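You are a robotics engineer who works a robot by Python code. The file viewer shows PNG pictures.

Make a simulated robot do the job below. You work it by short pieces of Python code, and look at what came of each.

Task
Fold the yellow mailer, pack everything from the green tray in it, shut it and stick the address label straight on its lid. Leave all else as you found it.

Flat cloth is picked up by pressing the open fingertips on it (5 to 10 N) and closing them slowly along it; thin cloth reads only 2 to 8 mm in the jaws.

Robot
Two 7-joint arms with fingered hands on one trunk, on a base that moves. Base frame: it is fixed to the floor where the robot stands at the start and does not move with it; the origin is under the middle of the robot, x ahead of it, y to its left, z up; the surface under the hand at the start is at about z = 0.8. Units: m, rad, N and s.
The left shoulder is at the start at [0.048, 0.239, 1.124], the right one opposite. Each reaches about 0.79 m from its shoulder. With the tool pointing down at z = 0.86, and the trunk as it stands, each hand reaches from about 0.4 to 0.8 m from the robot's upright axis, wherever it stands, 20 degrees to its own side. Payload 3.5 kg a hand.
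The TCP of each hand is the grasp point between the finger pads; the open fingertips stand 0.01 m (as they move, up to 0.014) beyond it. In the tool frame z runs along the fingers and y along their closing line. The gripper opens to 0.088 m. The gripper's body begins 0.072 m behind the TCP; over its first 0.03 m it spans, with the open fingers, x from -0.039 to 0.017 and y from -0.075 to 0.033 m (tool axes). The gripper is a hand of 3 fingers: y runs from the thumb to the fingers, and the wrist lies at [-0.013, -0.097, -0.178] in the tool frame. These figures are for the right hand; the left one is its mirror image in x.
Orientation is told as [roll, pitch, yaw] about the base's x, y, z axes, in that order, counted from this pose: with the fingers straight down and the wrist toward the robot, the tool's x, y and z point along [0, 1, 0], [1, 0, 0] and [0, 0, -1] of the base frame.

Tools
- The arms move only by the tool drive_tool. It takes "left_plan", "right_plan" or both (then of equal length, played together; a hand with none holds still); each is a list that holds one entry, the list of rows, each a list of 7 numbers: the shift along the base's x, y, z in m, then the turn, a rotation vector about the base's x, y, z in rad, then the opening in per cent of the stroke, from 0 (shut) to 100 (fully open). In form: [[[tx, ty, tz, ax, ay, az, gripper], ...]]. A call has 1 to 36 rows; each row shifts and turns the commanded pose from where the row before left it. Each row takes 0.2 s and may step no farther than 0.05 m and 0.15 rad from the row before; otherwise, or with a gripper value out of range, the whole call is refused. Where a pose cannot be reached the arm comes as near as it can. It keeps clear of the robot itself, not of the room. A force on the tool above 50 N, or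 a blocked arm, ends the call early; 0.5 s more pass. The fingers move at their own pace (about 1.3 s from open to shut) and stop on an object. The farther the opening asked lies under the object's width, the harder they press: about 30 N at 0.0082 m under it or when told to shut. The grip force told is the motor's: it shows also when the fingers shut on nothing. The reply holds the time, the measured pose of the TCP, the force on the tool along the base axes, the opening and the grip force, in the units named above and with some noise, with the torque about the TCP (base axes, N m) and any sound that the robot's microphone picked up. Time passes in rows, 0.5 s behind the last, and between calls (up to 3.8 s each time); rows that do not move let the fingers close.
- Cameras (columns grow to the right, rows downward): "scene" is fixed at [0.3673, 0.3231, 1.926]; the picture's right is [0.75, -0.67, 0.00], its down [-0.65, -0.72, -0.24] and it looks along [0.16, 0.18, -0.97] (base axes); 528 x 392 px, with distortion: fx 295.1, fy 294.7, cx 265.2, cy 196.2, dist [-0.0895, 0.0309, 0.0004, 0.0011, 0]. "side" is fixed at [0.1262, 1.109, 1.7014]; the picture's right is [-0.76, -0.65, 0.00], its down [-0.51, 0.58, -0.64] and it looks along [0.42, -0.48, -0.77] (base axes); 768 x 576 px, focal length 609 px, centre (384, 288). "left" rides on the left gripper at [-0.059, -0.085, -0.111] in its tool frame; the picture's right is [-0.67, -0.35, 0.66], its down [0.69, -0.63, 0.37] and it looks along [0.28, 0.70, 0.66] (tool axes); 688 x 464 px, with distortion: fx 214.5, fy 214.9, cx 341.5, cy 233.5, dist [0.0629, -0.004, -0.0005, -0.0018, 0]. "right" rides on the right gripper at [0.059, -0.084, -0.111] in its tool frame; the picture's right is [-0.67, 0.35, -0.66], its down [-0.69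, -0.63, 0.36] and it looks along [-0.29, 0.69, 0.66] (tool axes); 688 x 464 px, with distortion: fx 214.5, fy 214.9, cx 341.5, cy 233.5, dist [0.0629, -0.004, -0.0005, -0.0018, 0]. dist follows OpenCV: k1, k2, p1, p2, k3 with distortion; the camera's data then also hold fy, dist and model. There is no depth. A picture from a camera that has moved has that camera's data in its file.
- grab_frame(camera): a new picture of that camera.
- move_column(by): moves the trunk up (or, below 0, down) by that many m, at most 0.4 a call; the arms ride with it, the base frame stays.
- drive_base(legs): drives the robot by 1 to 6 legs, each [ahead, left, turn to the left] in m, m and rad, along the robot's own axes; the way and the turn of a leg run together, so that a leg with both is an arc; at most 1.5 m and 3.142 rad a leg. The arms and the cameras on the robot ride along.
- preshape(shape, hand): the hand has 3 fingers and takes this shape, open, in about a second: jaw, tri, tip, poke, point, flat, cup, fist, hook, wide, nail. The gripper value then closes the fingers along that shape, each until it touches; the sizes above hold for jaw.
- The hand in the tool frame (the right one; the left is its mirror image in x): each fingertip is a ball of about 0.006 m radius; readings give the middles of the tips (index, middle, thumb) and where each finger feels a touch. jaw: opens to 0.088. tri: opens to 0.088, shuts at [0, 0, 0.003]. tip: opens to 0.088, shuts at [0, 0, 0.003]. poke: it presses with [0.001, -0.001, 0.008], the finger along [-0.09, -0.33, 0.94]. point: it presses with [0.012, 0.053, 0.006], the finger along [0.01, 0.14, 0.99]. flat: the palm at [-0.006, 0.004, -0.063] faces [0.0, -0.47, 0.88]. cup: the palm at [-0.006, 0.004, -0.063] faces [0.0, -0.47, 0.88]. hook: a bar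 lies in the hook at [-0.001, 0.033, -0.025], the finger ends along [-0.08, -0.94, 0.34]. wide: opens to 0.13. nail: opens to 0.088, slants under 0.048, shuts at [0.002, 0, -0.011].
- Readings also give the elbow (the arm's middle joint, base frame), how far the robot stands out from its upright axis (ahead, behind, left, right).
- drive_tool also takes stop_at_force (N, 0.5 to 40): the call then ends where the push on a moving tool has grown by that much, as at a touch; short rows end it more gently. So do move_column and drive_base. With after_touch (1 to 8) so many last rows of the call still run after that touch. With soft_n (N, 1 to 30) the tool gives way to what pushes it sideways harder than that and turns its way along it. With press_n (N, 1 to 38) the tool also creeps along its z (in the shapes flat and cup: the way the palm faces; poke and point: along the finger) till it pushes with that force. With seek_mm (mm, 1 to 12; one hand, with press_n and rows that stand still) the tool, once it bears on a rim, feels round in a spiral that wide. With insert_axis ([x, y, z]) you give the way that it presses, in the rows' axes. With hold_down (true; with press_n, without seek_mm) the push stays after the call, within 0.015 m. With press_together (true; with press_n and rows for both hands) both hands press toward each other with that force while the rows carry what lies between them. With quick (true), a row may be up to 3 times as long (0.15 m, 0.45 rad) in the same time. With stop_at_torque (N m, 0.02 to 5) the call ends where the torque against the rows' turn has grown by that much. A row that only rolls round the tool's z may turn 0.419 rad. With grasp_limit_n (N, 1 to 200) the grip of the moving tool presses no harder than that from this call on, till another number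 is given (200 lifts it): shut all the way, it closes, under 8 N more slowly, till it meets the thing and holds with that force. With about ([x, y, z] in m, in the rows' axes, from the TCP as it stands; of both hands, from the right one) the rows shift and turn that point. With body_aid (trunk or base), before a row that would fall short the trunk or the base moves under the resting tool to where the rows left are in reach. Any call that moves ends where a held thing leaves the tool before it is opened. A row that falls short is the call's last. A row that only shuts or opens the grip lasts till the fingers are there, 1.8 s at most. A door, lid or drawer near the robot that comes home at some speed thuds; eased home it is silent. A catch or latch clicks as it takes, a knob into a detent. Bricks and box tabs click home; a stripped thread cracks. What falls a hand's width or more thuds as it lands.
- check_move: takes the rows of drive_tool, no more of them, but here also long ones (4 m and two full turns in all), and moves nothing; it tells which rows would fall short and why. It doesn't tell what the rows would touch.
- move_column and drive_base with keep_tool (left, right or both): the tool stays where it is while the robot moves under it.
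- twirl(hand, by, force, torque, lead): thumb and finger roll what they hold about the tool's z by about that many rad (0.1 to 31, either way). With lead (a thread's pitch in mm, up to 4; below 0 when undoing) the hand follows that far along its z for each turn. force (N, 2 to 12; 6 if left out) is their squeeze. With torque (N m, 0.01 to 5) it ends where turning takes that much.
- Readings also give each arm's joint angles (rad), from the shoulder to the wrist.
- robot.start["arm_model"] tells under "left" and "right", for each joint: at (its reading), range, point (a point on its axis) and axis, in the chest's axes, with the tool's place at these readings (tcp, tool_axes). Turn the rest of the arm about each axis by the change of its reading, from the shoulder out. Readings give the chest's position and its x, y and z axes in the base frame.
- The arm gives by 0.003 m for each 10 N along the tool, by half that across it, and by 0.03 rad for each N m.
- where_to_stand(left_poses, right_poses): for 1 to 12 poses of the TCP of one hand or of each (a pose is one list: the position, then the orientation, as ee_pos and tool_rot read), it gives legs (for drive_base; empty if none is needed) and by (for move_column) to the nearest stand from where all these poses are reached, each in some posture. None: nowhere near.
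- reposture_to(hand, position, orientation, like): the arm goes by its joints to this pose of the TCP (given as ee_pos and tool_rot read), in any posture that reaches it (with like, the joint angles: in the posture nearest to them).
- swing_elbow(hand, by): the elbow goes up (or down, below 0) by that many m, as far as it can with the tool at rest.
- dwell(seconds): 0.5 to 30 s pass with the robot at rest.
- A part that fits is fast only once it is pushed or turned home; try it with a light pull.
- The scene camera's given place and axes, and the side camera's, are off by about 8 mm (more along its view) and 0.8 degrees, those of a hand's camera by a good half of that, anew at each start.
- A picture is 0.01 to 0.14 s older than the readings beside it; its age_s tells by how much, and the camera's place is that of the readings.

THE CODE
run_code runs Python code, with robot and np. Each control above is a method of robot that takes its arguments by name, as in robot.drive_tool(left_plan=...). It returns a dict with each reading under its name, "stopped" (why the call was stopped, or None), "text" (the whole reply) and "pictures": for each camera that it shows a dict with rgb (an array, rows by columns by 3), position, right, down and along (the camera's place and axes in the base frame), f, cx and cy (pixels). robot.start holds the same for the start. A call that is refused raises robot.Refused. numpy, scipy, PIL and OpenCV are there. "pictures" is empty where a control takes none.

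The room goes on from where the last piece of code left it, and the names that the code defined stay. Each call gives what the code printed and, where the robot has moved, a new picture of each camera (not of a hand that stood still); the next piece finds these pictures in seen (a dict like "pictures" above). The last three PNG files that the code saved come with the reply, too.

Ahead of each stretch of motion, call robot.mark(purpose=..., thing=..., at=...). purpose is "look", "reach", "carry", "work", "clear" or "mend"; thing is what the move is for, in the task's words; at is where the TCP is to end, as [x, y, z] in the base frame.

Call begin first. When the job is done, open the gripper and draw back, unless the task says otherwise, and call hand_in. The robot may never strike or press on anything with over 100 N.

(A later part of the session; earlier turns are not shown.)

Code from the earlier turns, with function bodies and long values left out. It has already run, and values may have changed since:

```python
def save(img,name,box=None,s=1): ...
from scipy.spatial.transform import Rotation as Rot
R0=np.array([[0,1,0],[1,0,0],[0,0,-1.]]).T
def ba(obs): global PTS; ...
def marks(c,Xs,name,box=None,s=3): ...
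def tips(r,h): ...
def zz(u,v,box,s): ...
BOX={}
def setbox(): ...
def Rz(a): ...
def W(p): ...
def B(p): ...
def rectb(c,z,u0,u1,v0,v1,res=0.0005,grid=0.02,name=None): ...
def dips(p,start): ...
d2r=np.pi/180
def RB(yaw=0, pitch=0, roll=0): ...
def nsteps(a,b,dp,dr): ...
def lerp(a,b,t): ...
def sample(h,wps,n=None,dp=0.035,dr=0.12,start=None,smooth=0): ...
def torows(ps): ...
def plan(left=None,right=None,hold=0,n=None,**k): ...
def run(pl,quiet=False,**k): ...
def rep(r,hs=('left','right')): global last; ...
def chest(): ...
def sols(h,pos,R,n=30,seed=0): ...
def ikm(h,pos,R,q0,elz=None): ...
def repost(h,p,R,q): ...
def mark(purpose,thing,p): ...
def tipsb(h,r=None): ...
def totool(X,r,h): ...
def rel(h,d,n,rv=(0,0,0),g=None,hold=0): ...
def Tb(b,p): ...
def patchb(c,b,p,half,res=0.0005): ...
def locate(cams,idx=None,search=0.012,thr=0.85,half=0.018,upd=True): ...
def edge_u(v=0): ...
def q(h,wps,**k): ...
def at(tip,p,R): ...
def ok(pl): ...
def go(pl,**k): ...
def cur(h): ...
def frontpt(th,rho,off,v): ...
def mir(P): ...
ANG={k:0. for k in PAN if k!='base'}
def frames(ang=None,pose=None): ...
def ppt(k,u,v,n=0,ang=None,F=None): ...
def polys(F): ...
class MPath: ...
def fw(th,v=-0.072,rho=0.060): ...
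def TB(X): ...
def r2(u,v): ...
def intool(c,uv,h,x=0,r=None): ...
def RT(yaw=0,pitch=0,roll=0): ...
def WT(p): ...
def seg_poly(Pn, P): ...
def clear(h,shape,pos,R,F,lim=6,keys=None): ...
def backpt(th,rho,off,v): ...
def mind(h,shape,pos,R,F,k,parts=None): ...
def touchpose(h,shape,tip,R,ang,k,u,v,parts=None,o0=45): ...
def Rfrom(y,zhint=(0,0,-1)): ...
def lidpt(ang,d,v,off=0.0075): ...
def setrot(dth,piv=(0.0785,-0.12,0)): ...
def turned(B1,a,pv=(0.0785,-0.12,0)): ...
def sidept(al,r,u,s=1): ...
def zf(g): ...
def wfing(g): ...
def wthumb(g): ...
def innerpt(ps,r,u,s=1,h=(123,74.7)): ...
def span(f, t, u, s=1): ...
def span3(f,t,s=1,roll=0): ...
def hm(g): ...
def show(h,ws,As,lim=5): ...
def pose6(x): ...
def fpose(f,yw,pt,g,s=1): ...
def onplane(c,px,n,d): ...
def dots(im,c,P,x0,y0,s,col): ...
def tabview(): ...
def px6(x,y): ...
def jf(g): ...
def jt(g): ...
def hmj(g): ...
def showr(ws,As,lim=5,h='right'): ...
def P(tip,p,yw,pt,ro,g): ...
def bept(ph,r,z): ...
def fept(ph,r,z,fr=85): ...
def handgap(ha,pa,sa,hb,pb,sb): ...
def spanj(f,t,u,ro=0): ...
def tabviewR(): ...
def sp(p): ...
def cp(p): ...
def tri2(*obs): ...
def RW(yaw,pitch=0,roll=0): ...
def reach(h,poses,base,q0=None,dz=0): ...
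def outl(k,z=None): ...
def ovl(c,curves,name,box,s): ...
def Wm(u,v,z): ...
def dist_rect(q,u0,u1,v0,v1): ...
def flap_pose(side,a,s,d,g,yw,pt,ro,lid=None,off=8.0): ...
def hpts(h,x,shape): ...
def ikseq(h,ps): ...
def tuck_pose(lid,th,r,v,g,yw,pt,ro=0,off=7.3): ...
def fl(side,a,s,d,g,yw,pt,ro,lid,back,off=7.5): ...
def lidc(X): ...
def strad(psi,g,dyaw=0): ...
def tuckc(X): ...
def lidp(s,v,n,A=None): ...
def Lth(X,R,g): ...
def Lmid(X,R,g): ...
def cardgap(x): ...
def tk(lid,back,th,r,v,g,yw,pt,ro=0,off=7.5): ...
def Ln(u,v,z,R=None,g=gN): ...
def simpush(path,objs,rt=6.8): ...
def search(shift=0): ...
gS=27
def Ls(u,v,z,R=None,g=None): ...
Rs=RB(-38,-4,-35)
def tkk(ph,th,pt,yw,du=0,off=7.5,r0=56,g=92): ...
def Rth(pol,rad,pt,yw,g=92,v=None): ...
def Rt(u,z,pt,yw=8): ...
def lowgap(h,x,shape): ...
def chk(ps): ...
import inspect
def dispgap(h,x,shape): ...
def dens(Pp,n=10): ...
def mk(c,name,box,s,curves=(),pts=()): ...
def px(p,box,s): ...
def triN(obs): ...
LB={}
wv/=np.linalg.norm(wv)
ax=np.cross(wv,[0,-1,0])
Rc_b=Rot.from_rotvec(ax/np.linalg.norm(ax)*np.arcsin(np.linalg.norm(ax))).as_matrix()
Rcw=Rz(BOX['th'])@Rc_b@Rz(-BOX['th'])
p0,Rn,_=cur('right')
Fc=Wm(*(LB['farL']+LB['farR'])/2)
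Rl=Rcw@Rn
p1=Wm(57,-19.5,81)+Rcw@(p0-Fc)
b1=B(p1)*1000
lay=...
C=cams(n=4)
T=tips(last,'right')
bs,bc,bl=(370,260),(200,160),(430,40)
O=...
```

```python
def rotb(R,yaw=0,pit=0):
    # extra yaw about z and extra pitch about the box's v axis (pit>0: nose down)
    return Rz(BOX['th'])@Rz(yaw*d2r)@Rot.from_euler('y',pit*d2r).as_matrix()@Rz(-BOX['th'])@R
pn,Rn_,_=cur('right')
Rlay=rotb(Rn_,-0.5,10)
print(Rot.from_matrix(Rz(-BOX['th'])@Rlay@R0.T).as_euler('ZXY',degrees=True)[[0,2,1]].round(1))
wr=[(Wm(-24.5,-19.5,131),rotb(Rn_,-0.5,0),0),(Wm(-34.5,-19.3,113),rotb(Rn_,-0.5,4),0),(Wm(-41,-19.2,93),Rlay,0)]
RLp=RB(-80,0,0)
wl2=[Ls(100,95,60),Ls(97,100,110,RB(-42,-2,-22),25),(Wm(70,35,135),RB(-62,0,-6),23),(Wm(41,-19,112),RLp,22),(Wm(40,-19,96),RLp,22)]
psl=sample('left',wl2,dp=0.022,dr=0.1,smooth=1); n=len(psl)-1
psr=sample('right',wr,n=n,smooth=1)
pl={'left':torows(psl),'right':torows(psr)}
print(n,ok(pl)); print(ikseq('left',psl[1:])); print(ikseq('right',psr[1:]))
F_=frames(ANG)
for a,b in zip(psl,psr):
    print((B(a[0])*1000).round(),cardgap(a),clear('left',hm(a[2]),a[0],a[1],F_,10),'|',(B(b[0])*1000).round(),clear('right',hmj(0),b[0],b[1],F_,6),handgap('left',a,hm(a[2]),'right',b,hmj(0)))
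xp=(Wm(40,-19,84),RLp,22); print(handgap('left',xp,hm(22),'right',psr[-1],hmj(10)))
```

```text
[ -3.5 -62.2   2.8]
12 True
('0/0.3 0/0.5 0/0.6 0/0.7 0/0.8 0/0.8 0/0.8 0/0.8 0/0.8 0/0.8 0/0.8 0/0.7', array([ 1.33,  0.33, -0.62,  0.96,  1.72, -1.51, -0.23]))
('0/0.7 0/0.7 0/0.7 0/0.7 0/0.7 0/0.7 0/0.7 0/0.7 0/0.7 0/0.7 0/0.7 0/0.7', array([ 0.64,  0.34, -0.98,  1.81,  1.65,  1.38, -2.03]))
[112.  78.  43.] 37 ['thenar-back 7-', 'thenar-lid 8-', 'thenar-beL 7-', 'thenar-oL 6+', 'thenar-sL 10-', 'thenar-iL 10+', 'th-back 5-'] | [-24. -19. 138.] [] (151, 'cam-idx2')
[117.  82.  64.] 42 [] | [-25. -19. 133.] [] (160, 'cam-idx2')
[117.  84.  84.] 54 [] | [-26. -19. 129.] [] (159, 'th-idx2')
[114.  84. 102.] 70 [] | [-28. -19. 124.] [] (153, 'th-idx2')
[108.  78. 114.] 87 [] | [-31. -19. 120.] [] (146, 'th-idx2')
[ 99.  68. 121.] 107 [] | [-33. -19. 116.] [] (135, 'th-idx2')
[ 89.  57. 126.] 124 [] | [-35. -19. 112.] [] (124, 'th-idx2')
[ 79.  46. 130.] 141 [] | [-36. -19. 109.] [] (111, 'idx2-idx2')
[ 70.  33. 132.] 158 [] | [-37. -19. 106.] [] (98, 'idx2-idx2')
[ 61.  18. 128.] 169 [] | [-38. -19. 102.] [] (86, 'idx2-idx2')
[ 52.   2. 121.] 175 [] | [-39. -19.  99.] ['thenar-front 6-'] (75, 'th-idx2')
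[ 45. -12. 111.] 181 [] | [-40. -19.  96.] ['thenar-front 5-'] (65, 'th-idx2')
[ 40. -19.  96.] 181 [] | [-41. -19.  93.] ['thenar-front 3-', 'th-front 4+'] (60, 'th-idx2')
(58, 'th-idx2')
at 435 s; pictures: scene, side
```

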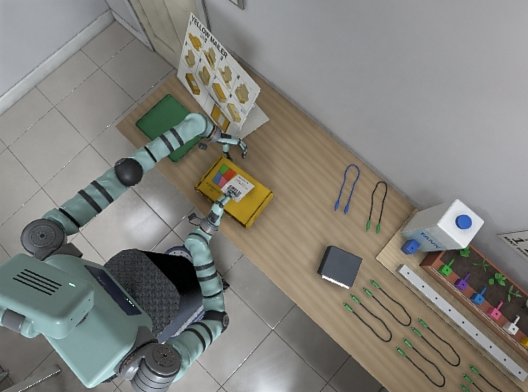

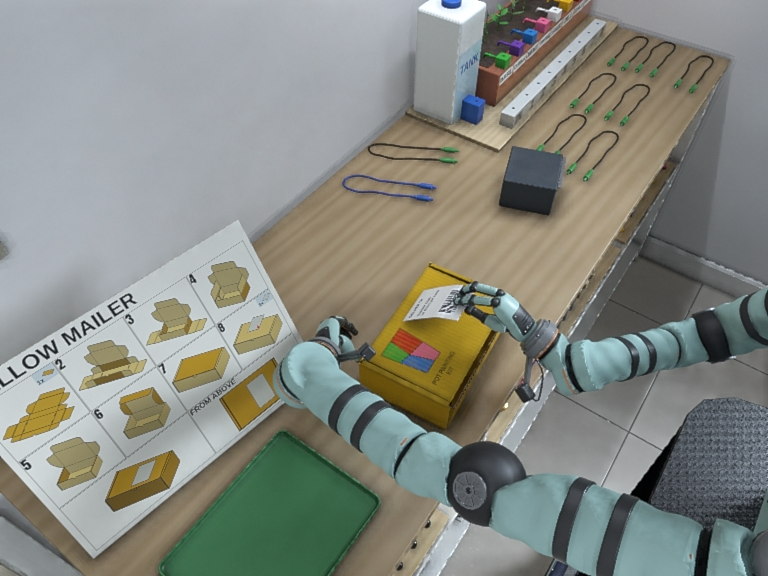

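```python
wr[-1]=(Wm(-40.5,-19.2,94.5),Rlay,0)
psr=sample('right',wr,n=n,smooth=1)
mark('work','address label',psr[-1][0])
r=go({'left':torows(psl),'right':torows(psr)})
C=cams(n=4)
save(C[3]['rgb'],'r.png',(150,140,400,390),4)
rectb(C[0],0.075,-0.11,0.11,-0.15,0.15,0.0003,0.02,'l0.png');
rectb(C[1],0.075,-0.11,0.11,-0.15,0.15,0.0003,0.02,'l1.png');
```

```text
t 438.6 stopped None ["left joints allow a turn about the tool's z of: [0.349, -2.443]", "right joints allow a turn about the tool's z of: [0.698, -2.443]"]
  left uvz [ 39.8 -18.6  96.9] y/p/r [-79.9   0.   -0.1] F [-0.6  0.   0.2] w 0.0278 g 0.0 
  right uvz [-41.1 -20.1  95.2] y/p/r [ -3.6 -62.    3.1] F [ 0.1 -0.2 -0.4] w 0.0001 g 14.2 [('right_touch', [[0.005, 0.0012, 0.0038], [-0.0101, 0.001, 0.0024], [0.0009, 0.0001, 0.0032]])]
at 439 s; pictures: scene, right, left, side, r.png, l0.png, l1.png
```

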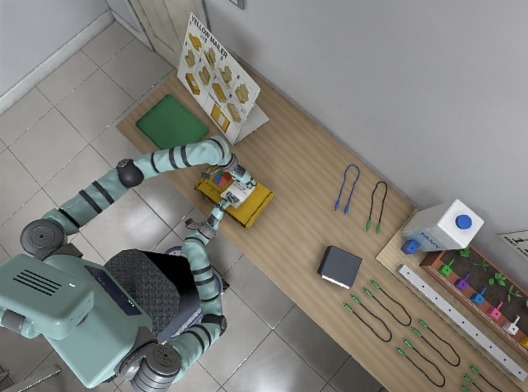

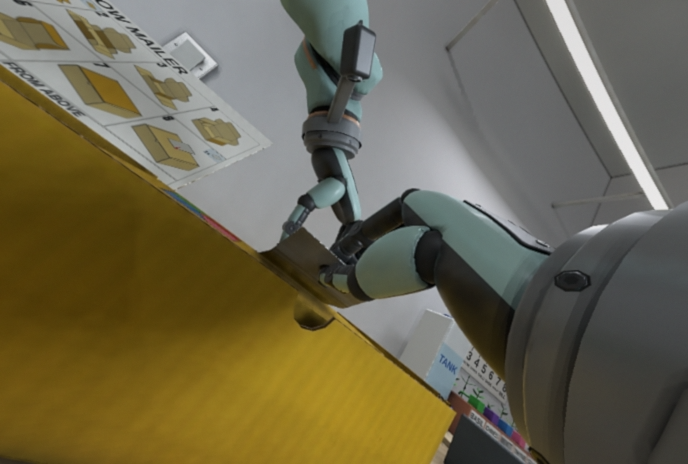

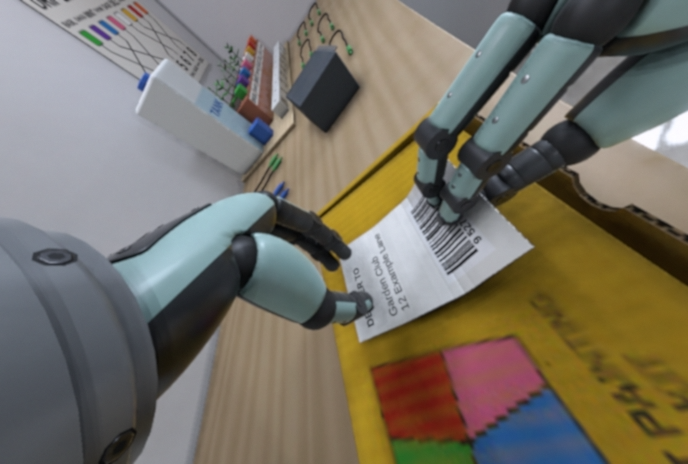

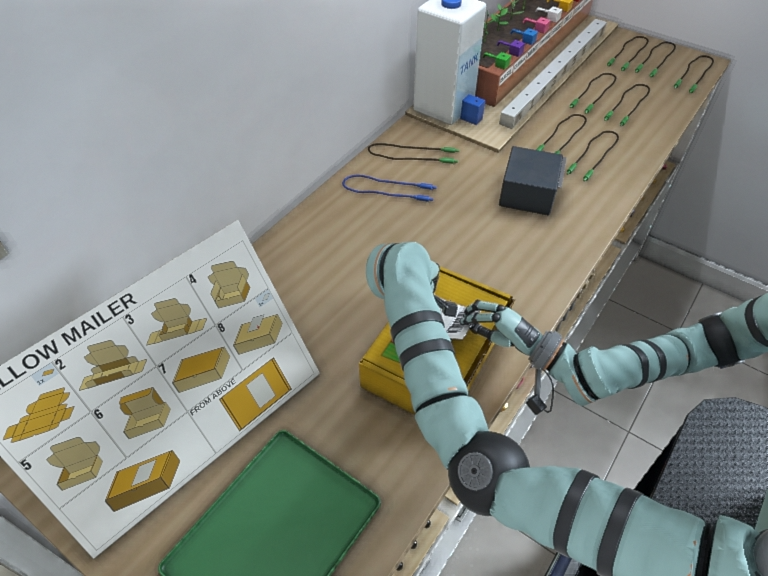

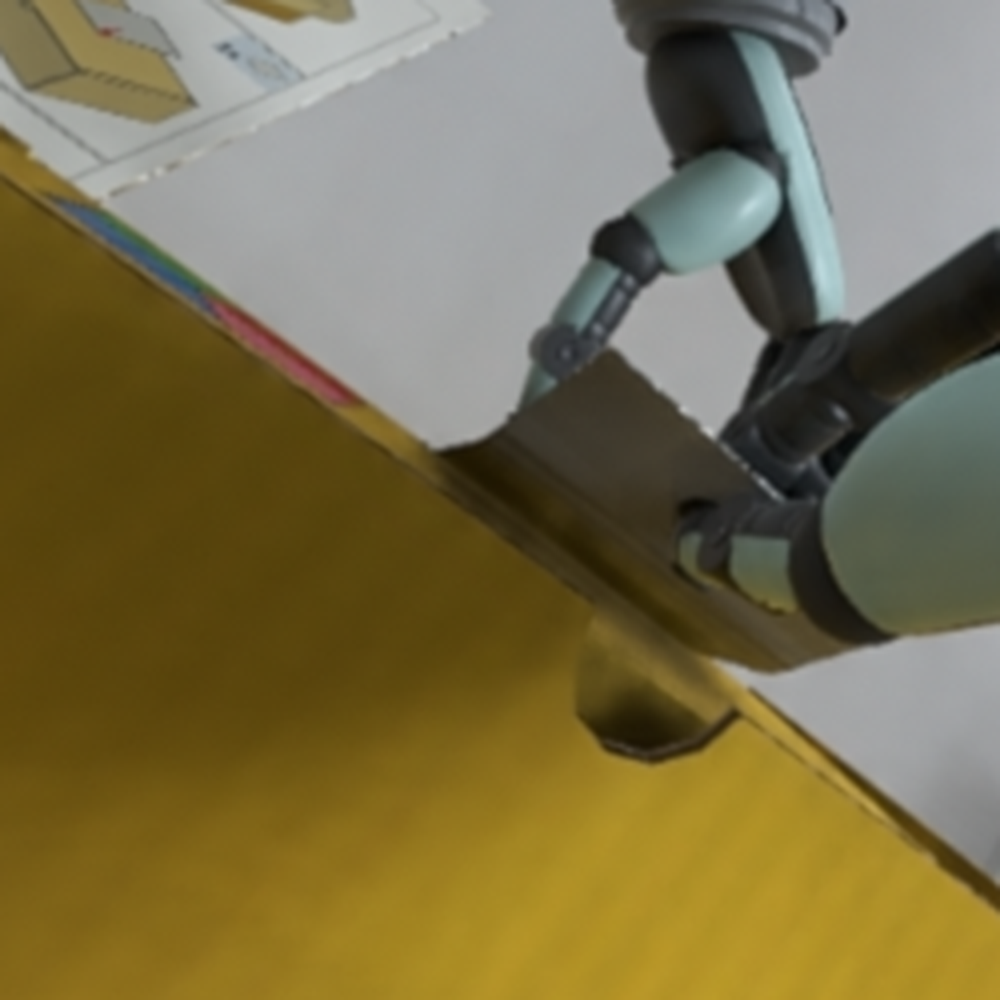

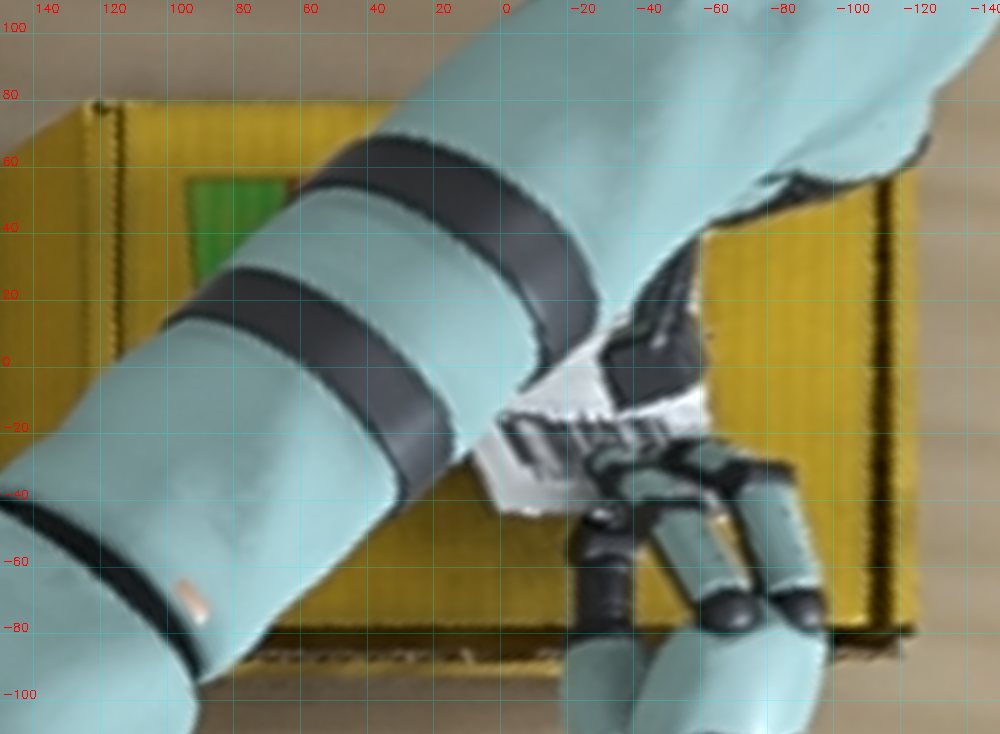

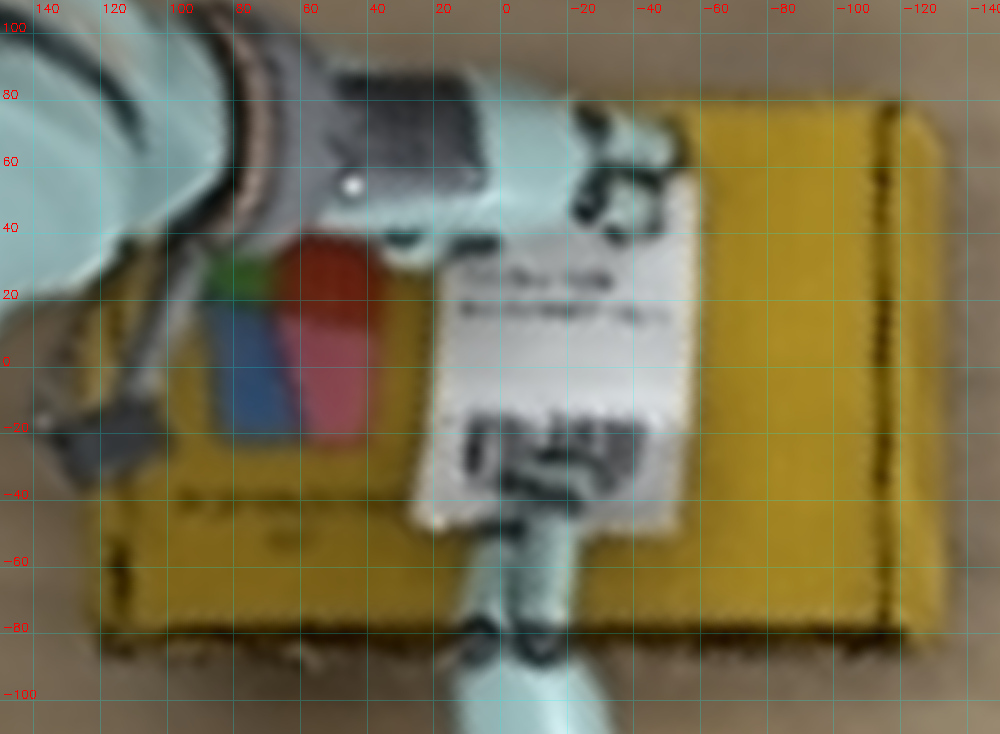

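```python
rectb(C[2],0.075,-0.09,0.10,-0.13,0.10,0.00022,0.02,'l2.png');
save(C[2]['rgb'],'l.png',(300,150,560,400),4)
```

```text
at 439 s; pictures: l2.png, l.png
```

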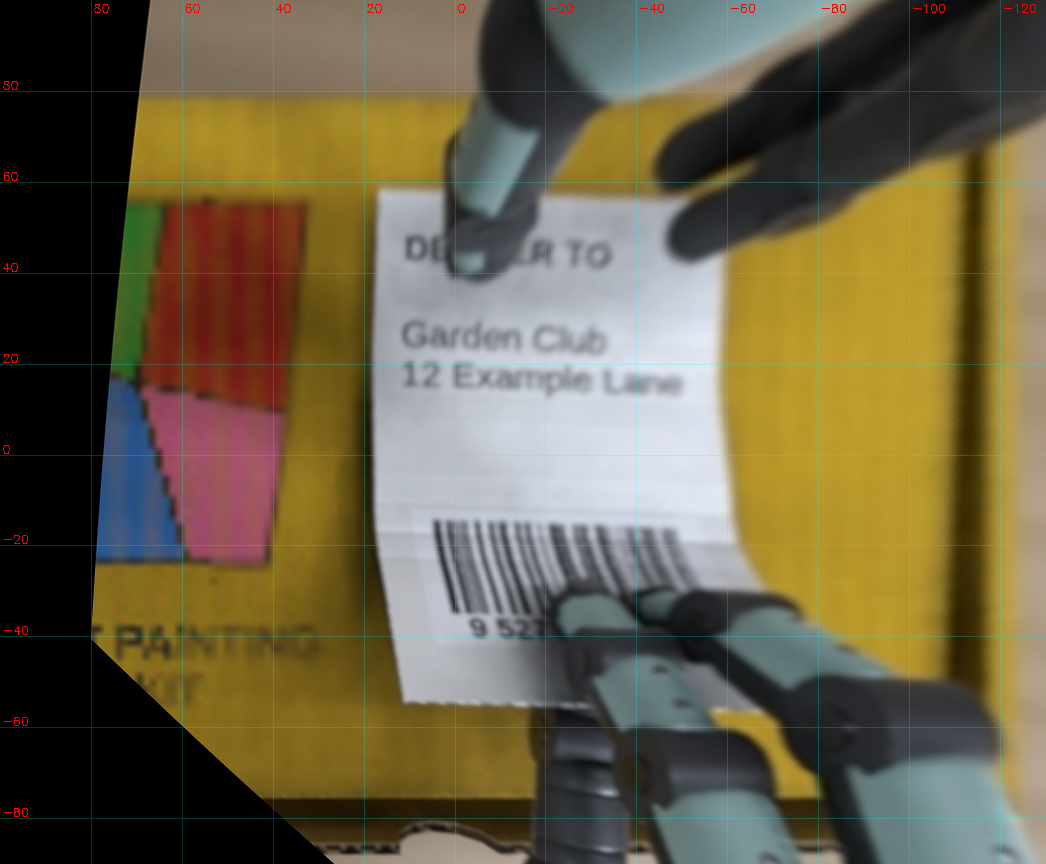

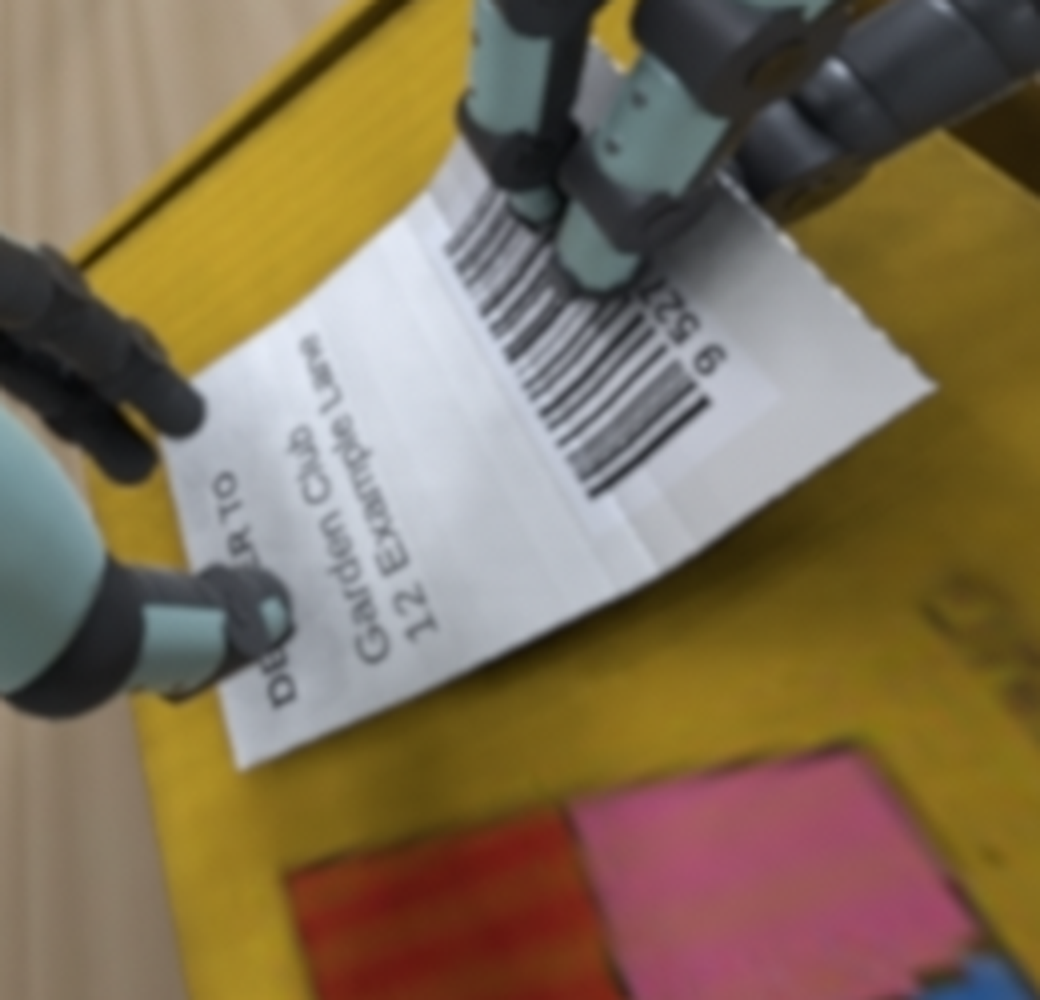

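```python
pn,Rn_,_=cur('right'); piv=Wm(15,-20,75); Q=Rz(1.8*d2r)
pr=piv+Q@(pn-piv)
mark('work','address label',pr)
r=go(plan(right=[(pr,Q@Rn_,0)],left=[(Wm(39,-19.5,90),RLp,22)],n=3))
C=cams(n=4)
rectb(C[2],0.075,-0.09,0.10,-0.13,0.10,0.00022,0.02,'l2.png');
rectb(C[1],0.075,-0.11,0.11,-0.15,0.15,0.0003,0.02,'l1.png');
```

```text
t 439.6 stopped None ["left joints allow a turn about the tool's z of: [0.349, -2.443]", "right joints allow a turn about the tool's z of: [0.698, -2.443]"]
  left uvz [ 38.1 -17.8  90.8] y/p/r [-79.9   0.   -0.1] F [-0.9 -0.2  0.4] w 0.0278 g 0.1 
  right uvz [-40.8 -20.8  94.5] y/p/r [ -2.  -62.    2.8] F [-0.7  0.8 -0.8] w 0.0001 g 13.8 [('right_touch', [[0.0052, 0.0011, 0.0032], [-0.0073, 0.0008, 0.002], [0.0007, 0.0, 0.0032]])]
at 440 s; pictures: scene, left, side, l2.png, l1.png
```

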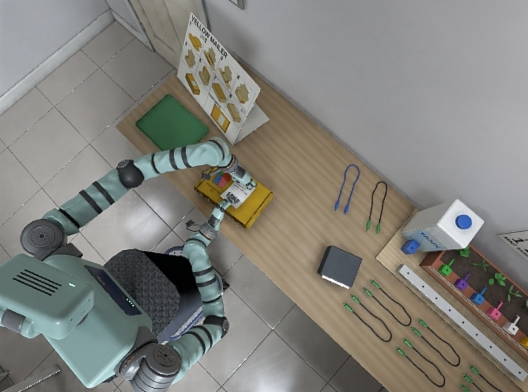

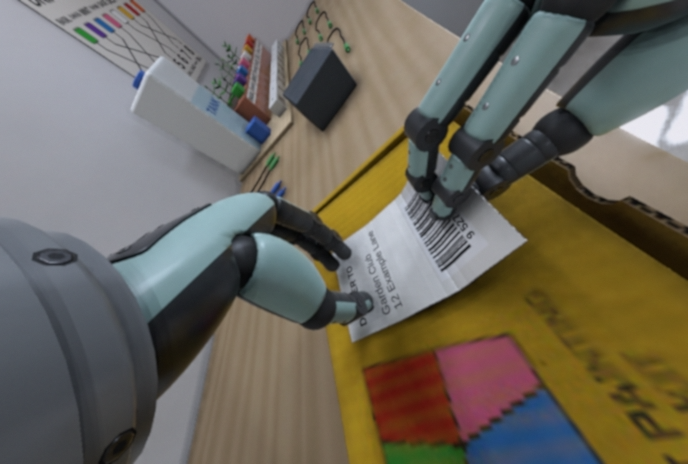

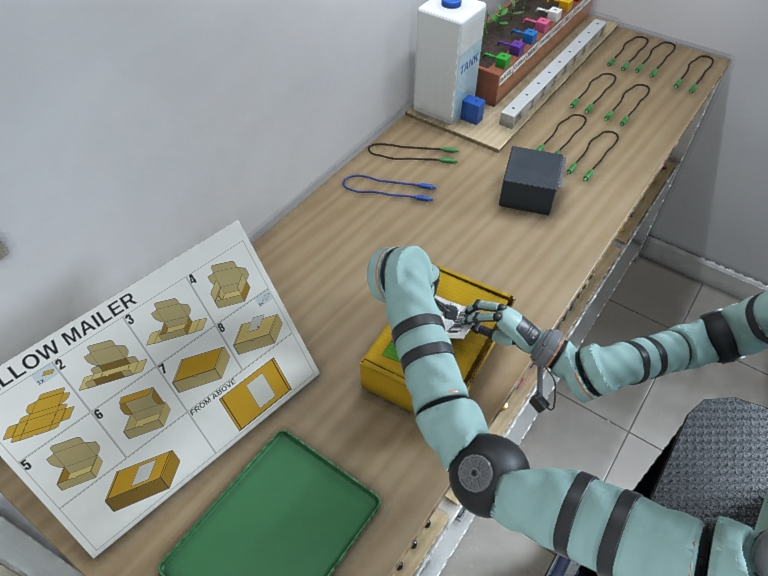

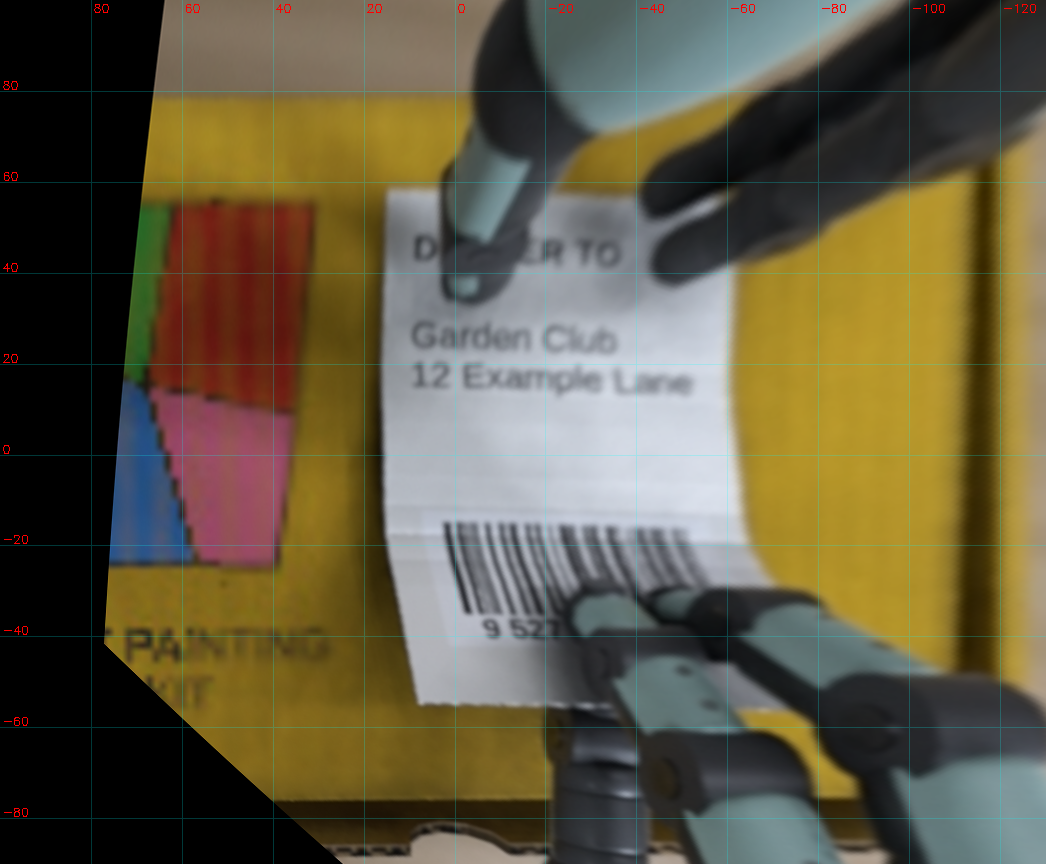

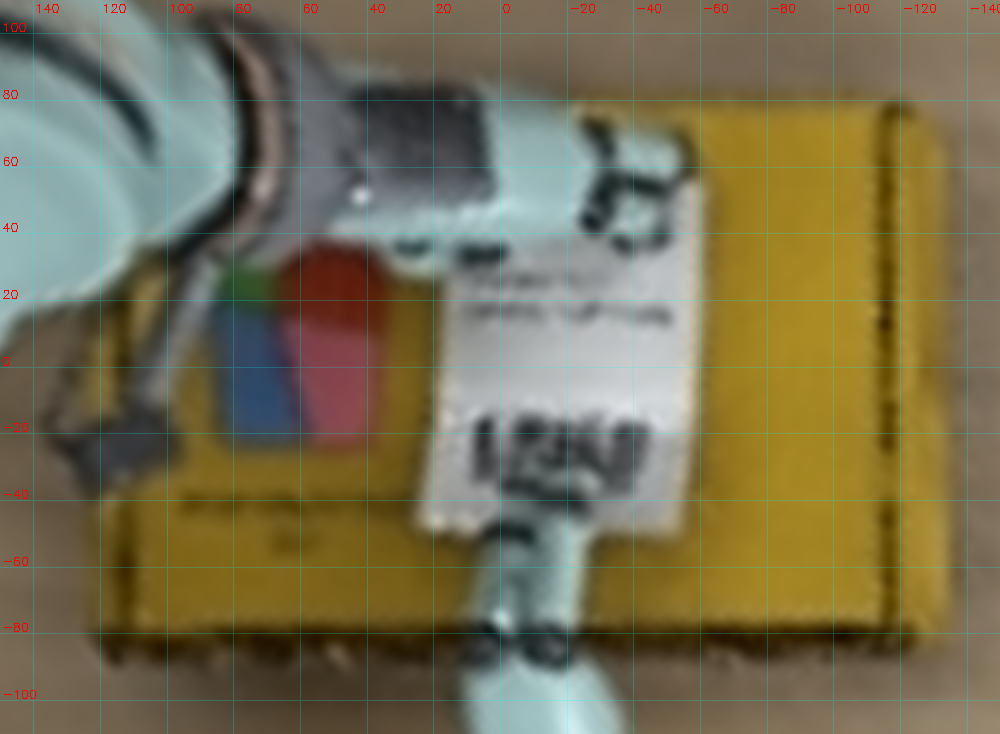

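```python
mark('work','address label',Wm(39,-20,83))
r=go(plan(left=[(Wm(39,-20.5,76),RLp,22)],dp=0.002),stop_at_force=5)
C=cams(n=3)
save(C[2]['rgb'],'l.png',(280,120,600,420),3.3)
save(C[3]['rgb'],'r.png',(150,140,400,390),4)
```

```text
t 441.2 stopped stopped in row 6 (left hand): the force on the tool changed by as much as was asked; the commanded pose now lies on the row's line, as far along as the tool got ["left joints allow a turn about the tool's z of: [0.349, -2.443]", "stopped in row 6 (left hand): the force on the tool changed by as much as was asked; the commanded pose now lies on the row's line, as far along as the tool got"]
  left uvz [ 39.2 -21.3  86.1] y/p/r [-79.9  -0.1  -0.1] F [-0.2 -0.5  2.4] w 0.0276 g 0.0 [('left_touch', [None, [0.0118, 0.0177, 0.01], None])]
at 441 s; pictures: scene, left, side, l.png, r.png
```

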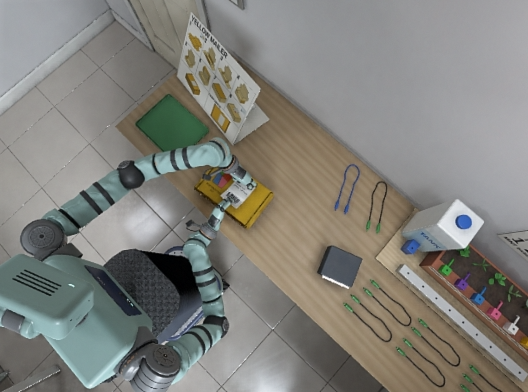

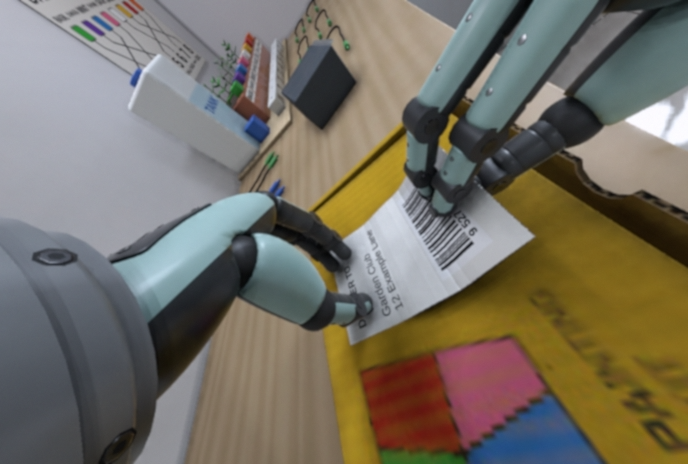

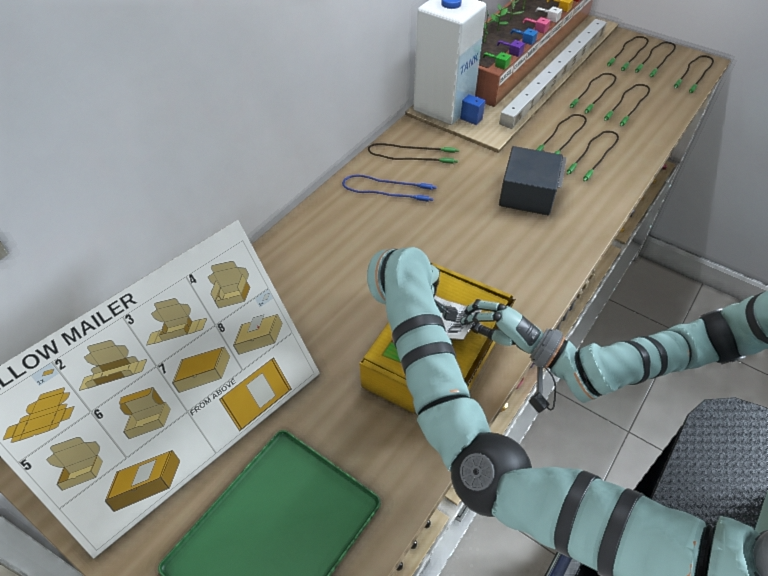

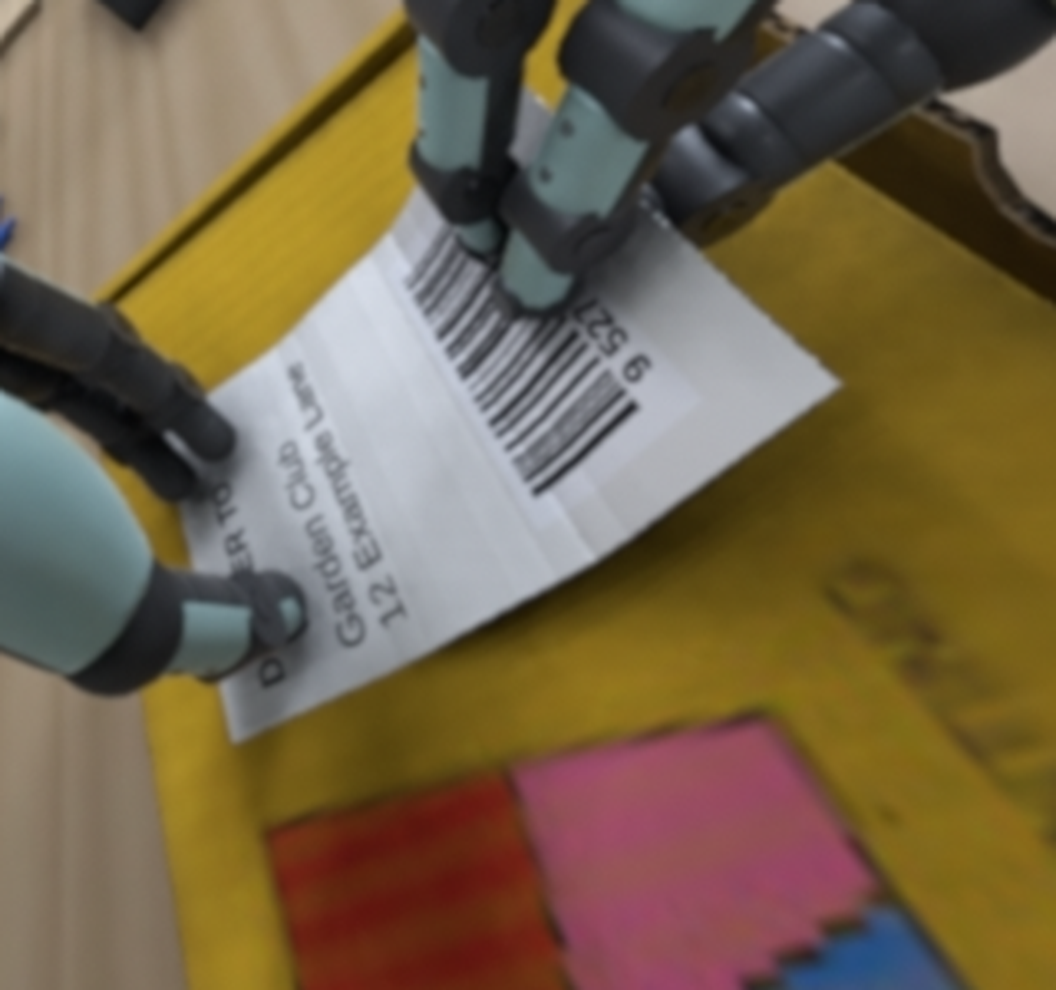

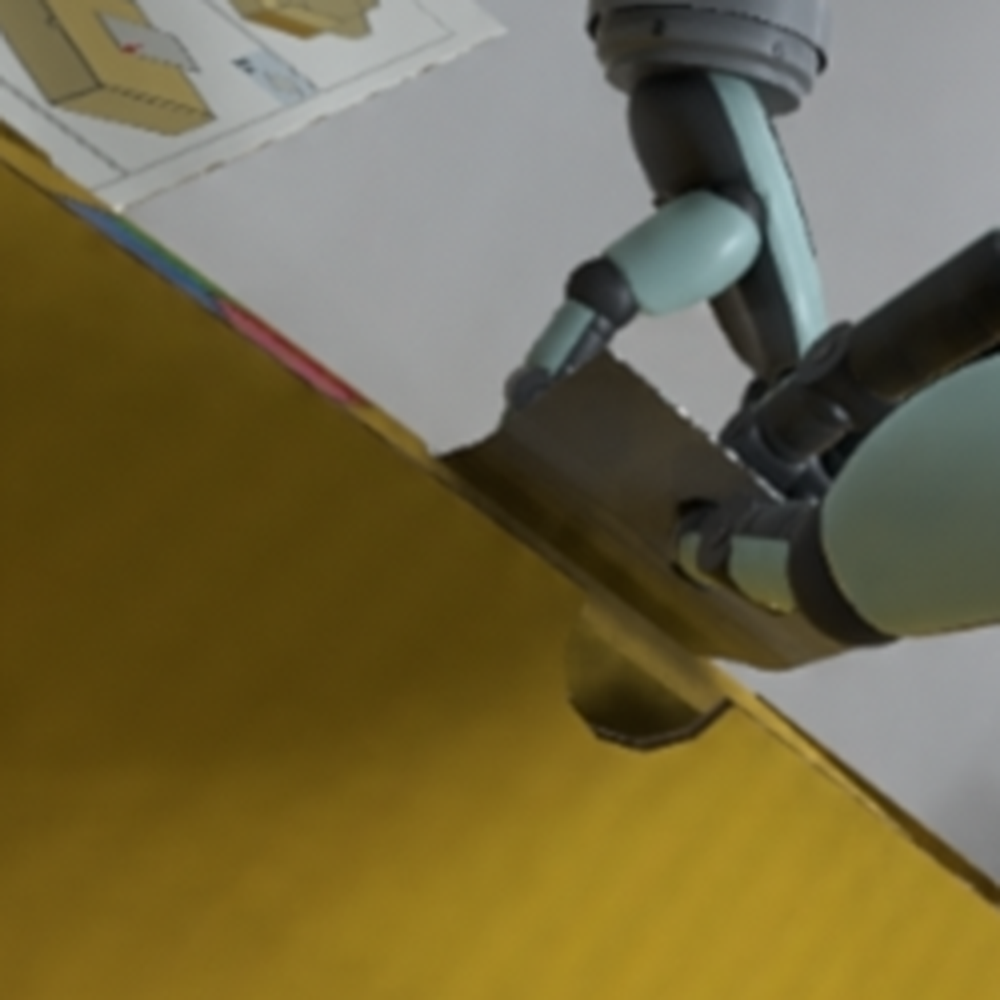

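```python
pn,Rn_,_=cur('right'); bn=B(pn)*1000
rest=(Wm(-175,-120,165),RB(4,-58,0),100)
wr=[(Wm(bn[0]-12,bn[1],bn[2]+3.5),Rn_,11),(Wm(bn[0]-32,bn[1],bn[2]+11),Rn_,13),(Wm(-110,-35,128),RB(0,-61,1),35),rest]
ps1=sample('right',wr[:2],dp=0.009,start=(pn,Rn_,10))
ps2=sample('right',wr[2:],dp=0.028,start=ps1[-1],smooth=1)
psr=ps1+ps2[1:]
for b in psr: print((B(b[0])*1000).round(),round(b[2]),clear('right',hmj(b[2]),b[0],b[1],F_,6),lowgap('right',b,hmj(b[2])))
print(chk(psr))
```

```text
[-41. -21.  94.] 10 ['thenar-front 4-', 'th-front 5+', 'th-lid 4-'] (67, 'cam')
[-49. -21.  97.] 11 ['th-lid 6-'] (73, 'cam')
[-57. -21.  99.] 11 [] (78, 'flange')
[-65. -21. 102.] 12 [] (83, 'thenar')
[-73. -21. 105.] 13 [] (86, 'thenar')
[-94. -30. 118.] 26 [] (94, 'th')
[-113.  -43.  130.] 40 [] (101, 'th')
[-129.  -60.  139.] 54 [] (105, 'th')
[-145.  -80.  148.] 70 [] (108, 'th')
[-160. -100.  156.] 85 [] (114, 'th')
[-175. -120.  165.] 100 [] (121, 'th')
right hand would fall short: row 10 (row 10: joint 4 at its end (1 is at the shoulder); short by 0.015 m and 0.017 rad; the last pose is in reach with
at 441 s; pictures: scene, side
```

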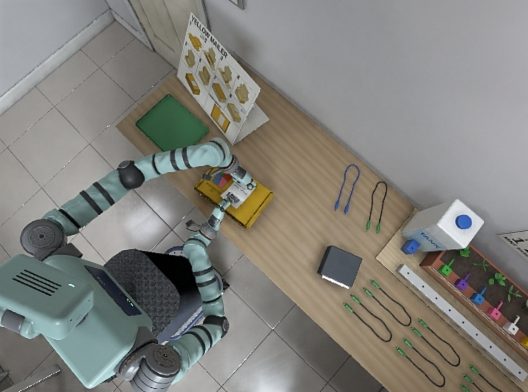

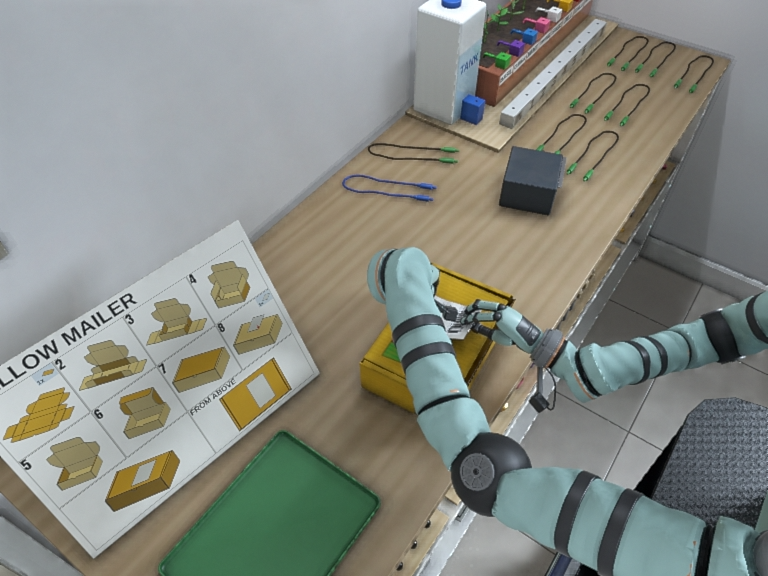

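```python
mark('clear','address label',ps1[-1][0])
r=run({'right':[[0,0,0,0,0,0,10]]*2,'left':[[0,0,-0.0008,0,0,0,22]]*2})
r=go({'right':torows(ps1)},stop_at_force=3)
rep(r,['left'])
C=cams(n=3)
save(C[2]['rgb'],'l.png',(280,120,600,420),3.3)
save(C[3]['rgb'],'r.png',(150,140,400,390),4)
```

```text
t 442.9 stopped None ["left joints allow a turn about the tool's z of: [0.349, -2.443]", "right joints allow a turn about the tool's z of: [0.698, -2.443]"]
  right uvz [-40.8 -21.   94.6] y/p/r [ -2.1 -62.    2.9] F [ 0.  -1.3 -0.7] w 0.0085 g 0.0 [('right_touch', [None, None, [0.0011, -0.0046, 0.0015]])]
  left uvz [ 38.8 -21.7  86. ] y/p/r [-79.9  -0.1   0. ] F [-1.4  0.5  3.9] w 0.0283 g 0.0 [('left_touch', [None, [0.0109, 0.0181, 0.01], [-0.0036, -0.0242, 0.0096]])]
t 443.9 stopped stopped in row 2 (right hand): the force on the tool changed by as much as was asked; the commanded pose now lies on the row's line, as far along as the tool got ["right joints allow a turn about the tool's z of: [0.698, -2.443]", "stopped in row 2 (right hand): the force on the tool changed by as much as was asked; the commanded pose now lies on the row's line, as far along as the tool got"]
  right uvz [-43.1 -20.2  96.3] y/p/r [ -2.  -62.2   2.8] F [0.1 0.2 0.3] w 0.0098 g 0.0 [('right_touch', [None, None, [0.0008, -0.0052, 0.0011]])]
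t 443.9 stopped stopped in row 2 (right hand): the force on the tool changed by as much as was asked; the commanded pose now lies on the row's line, as far along as the tool got ["right joints allow a turn about the tool's z of: [0.698, -2.443]", "stopped in row 2 (right hand): the force on the tool changed by as much as was asked; the commanded pose now lies on the row's line, as far along as the tool got"]
  left uvz [ 39.  -21.2  86.3] y/p/r [-79.9  -0.1   0. ] F [-0.3  0.1  2.9] w 0.0283 g 0.1 [('left_touch', [None, [0.0118, 0.0189, 0.0095], None])]
at 444 s; pictures: scene, right, side, l.png, r.png
```

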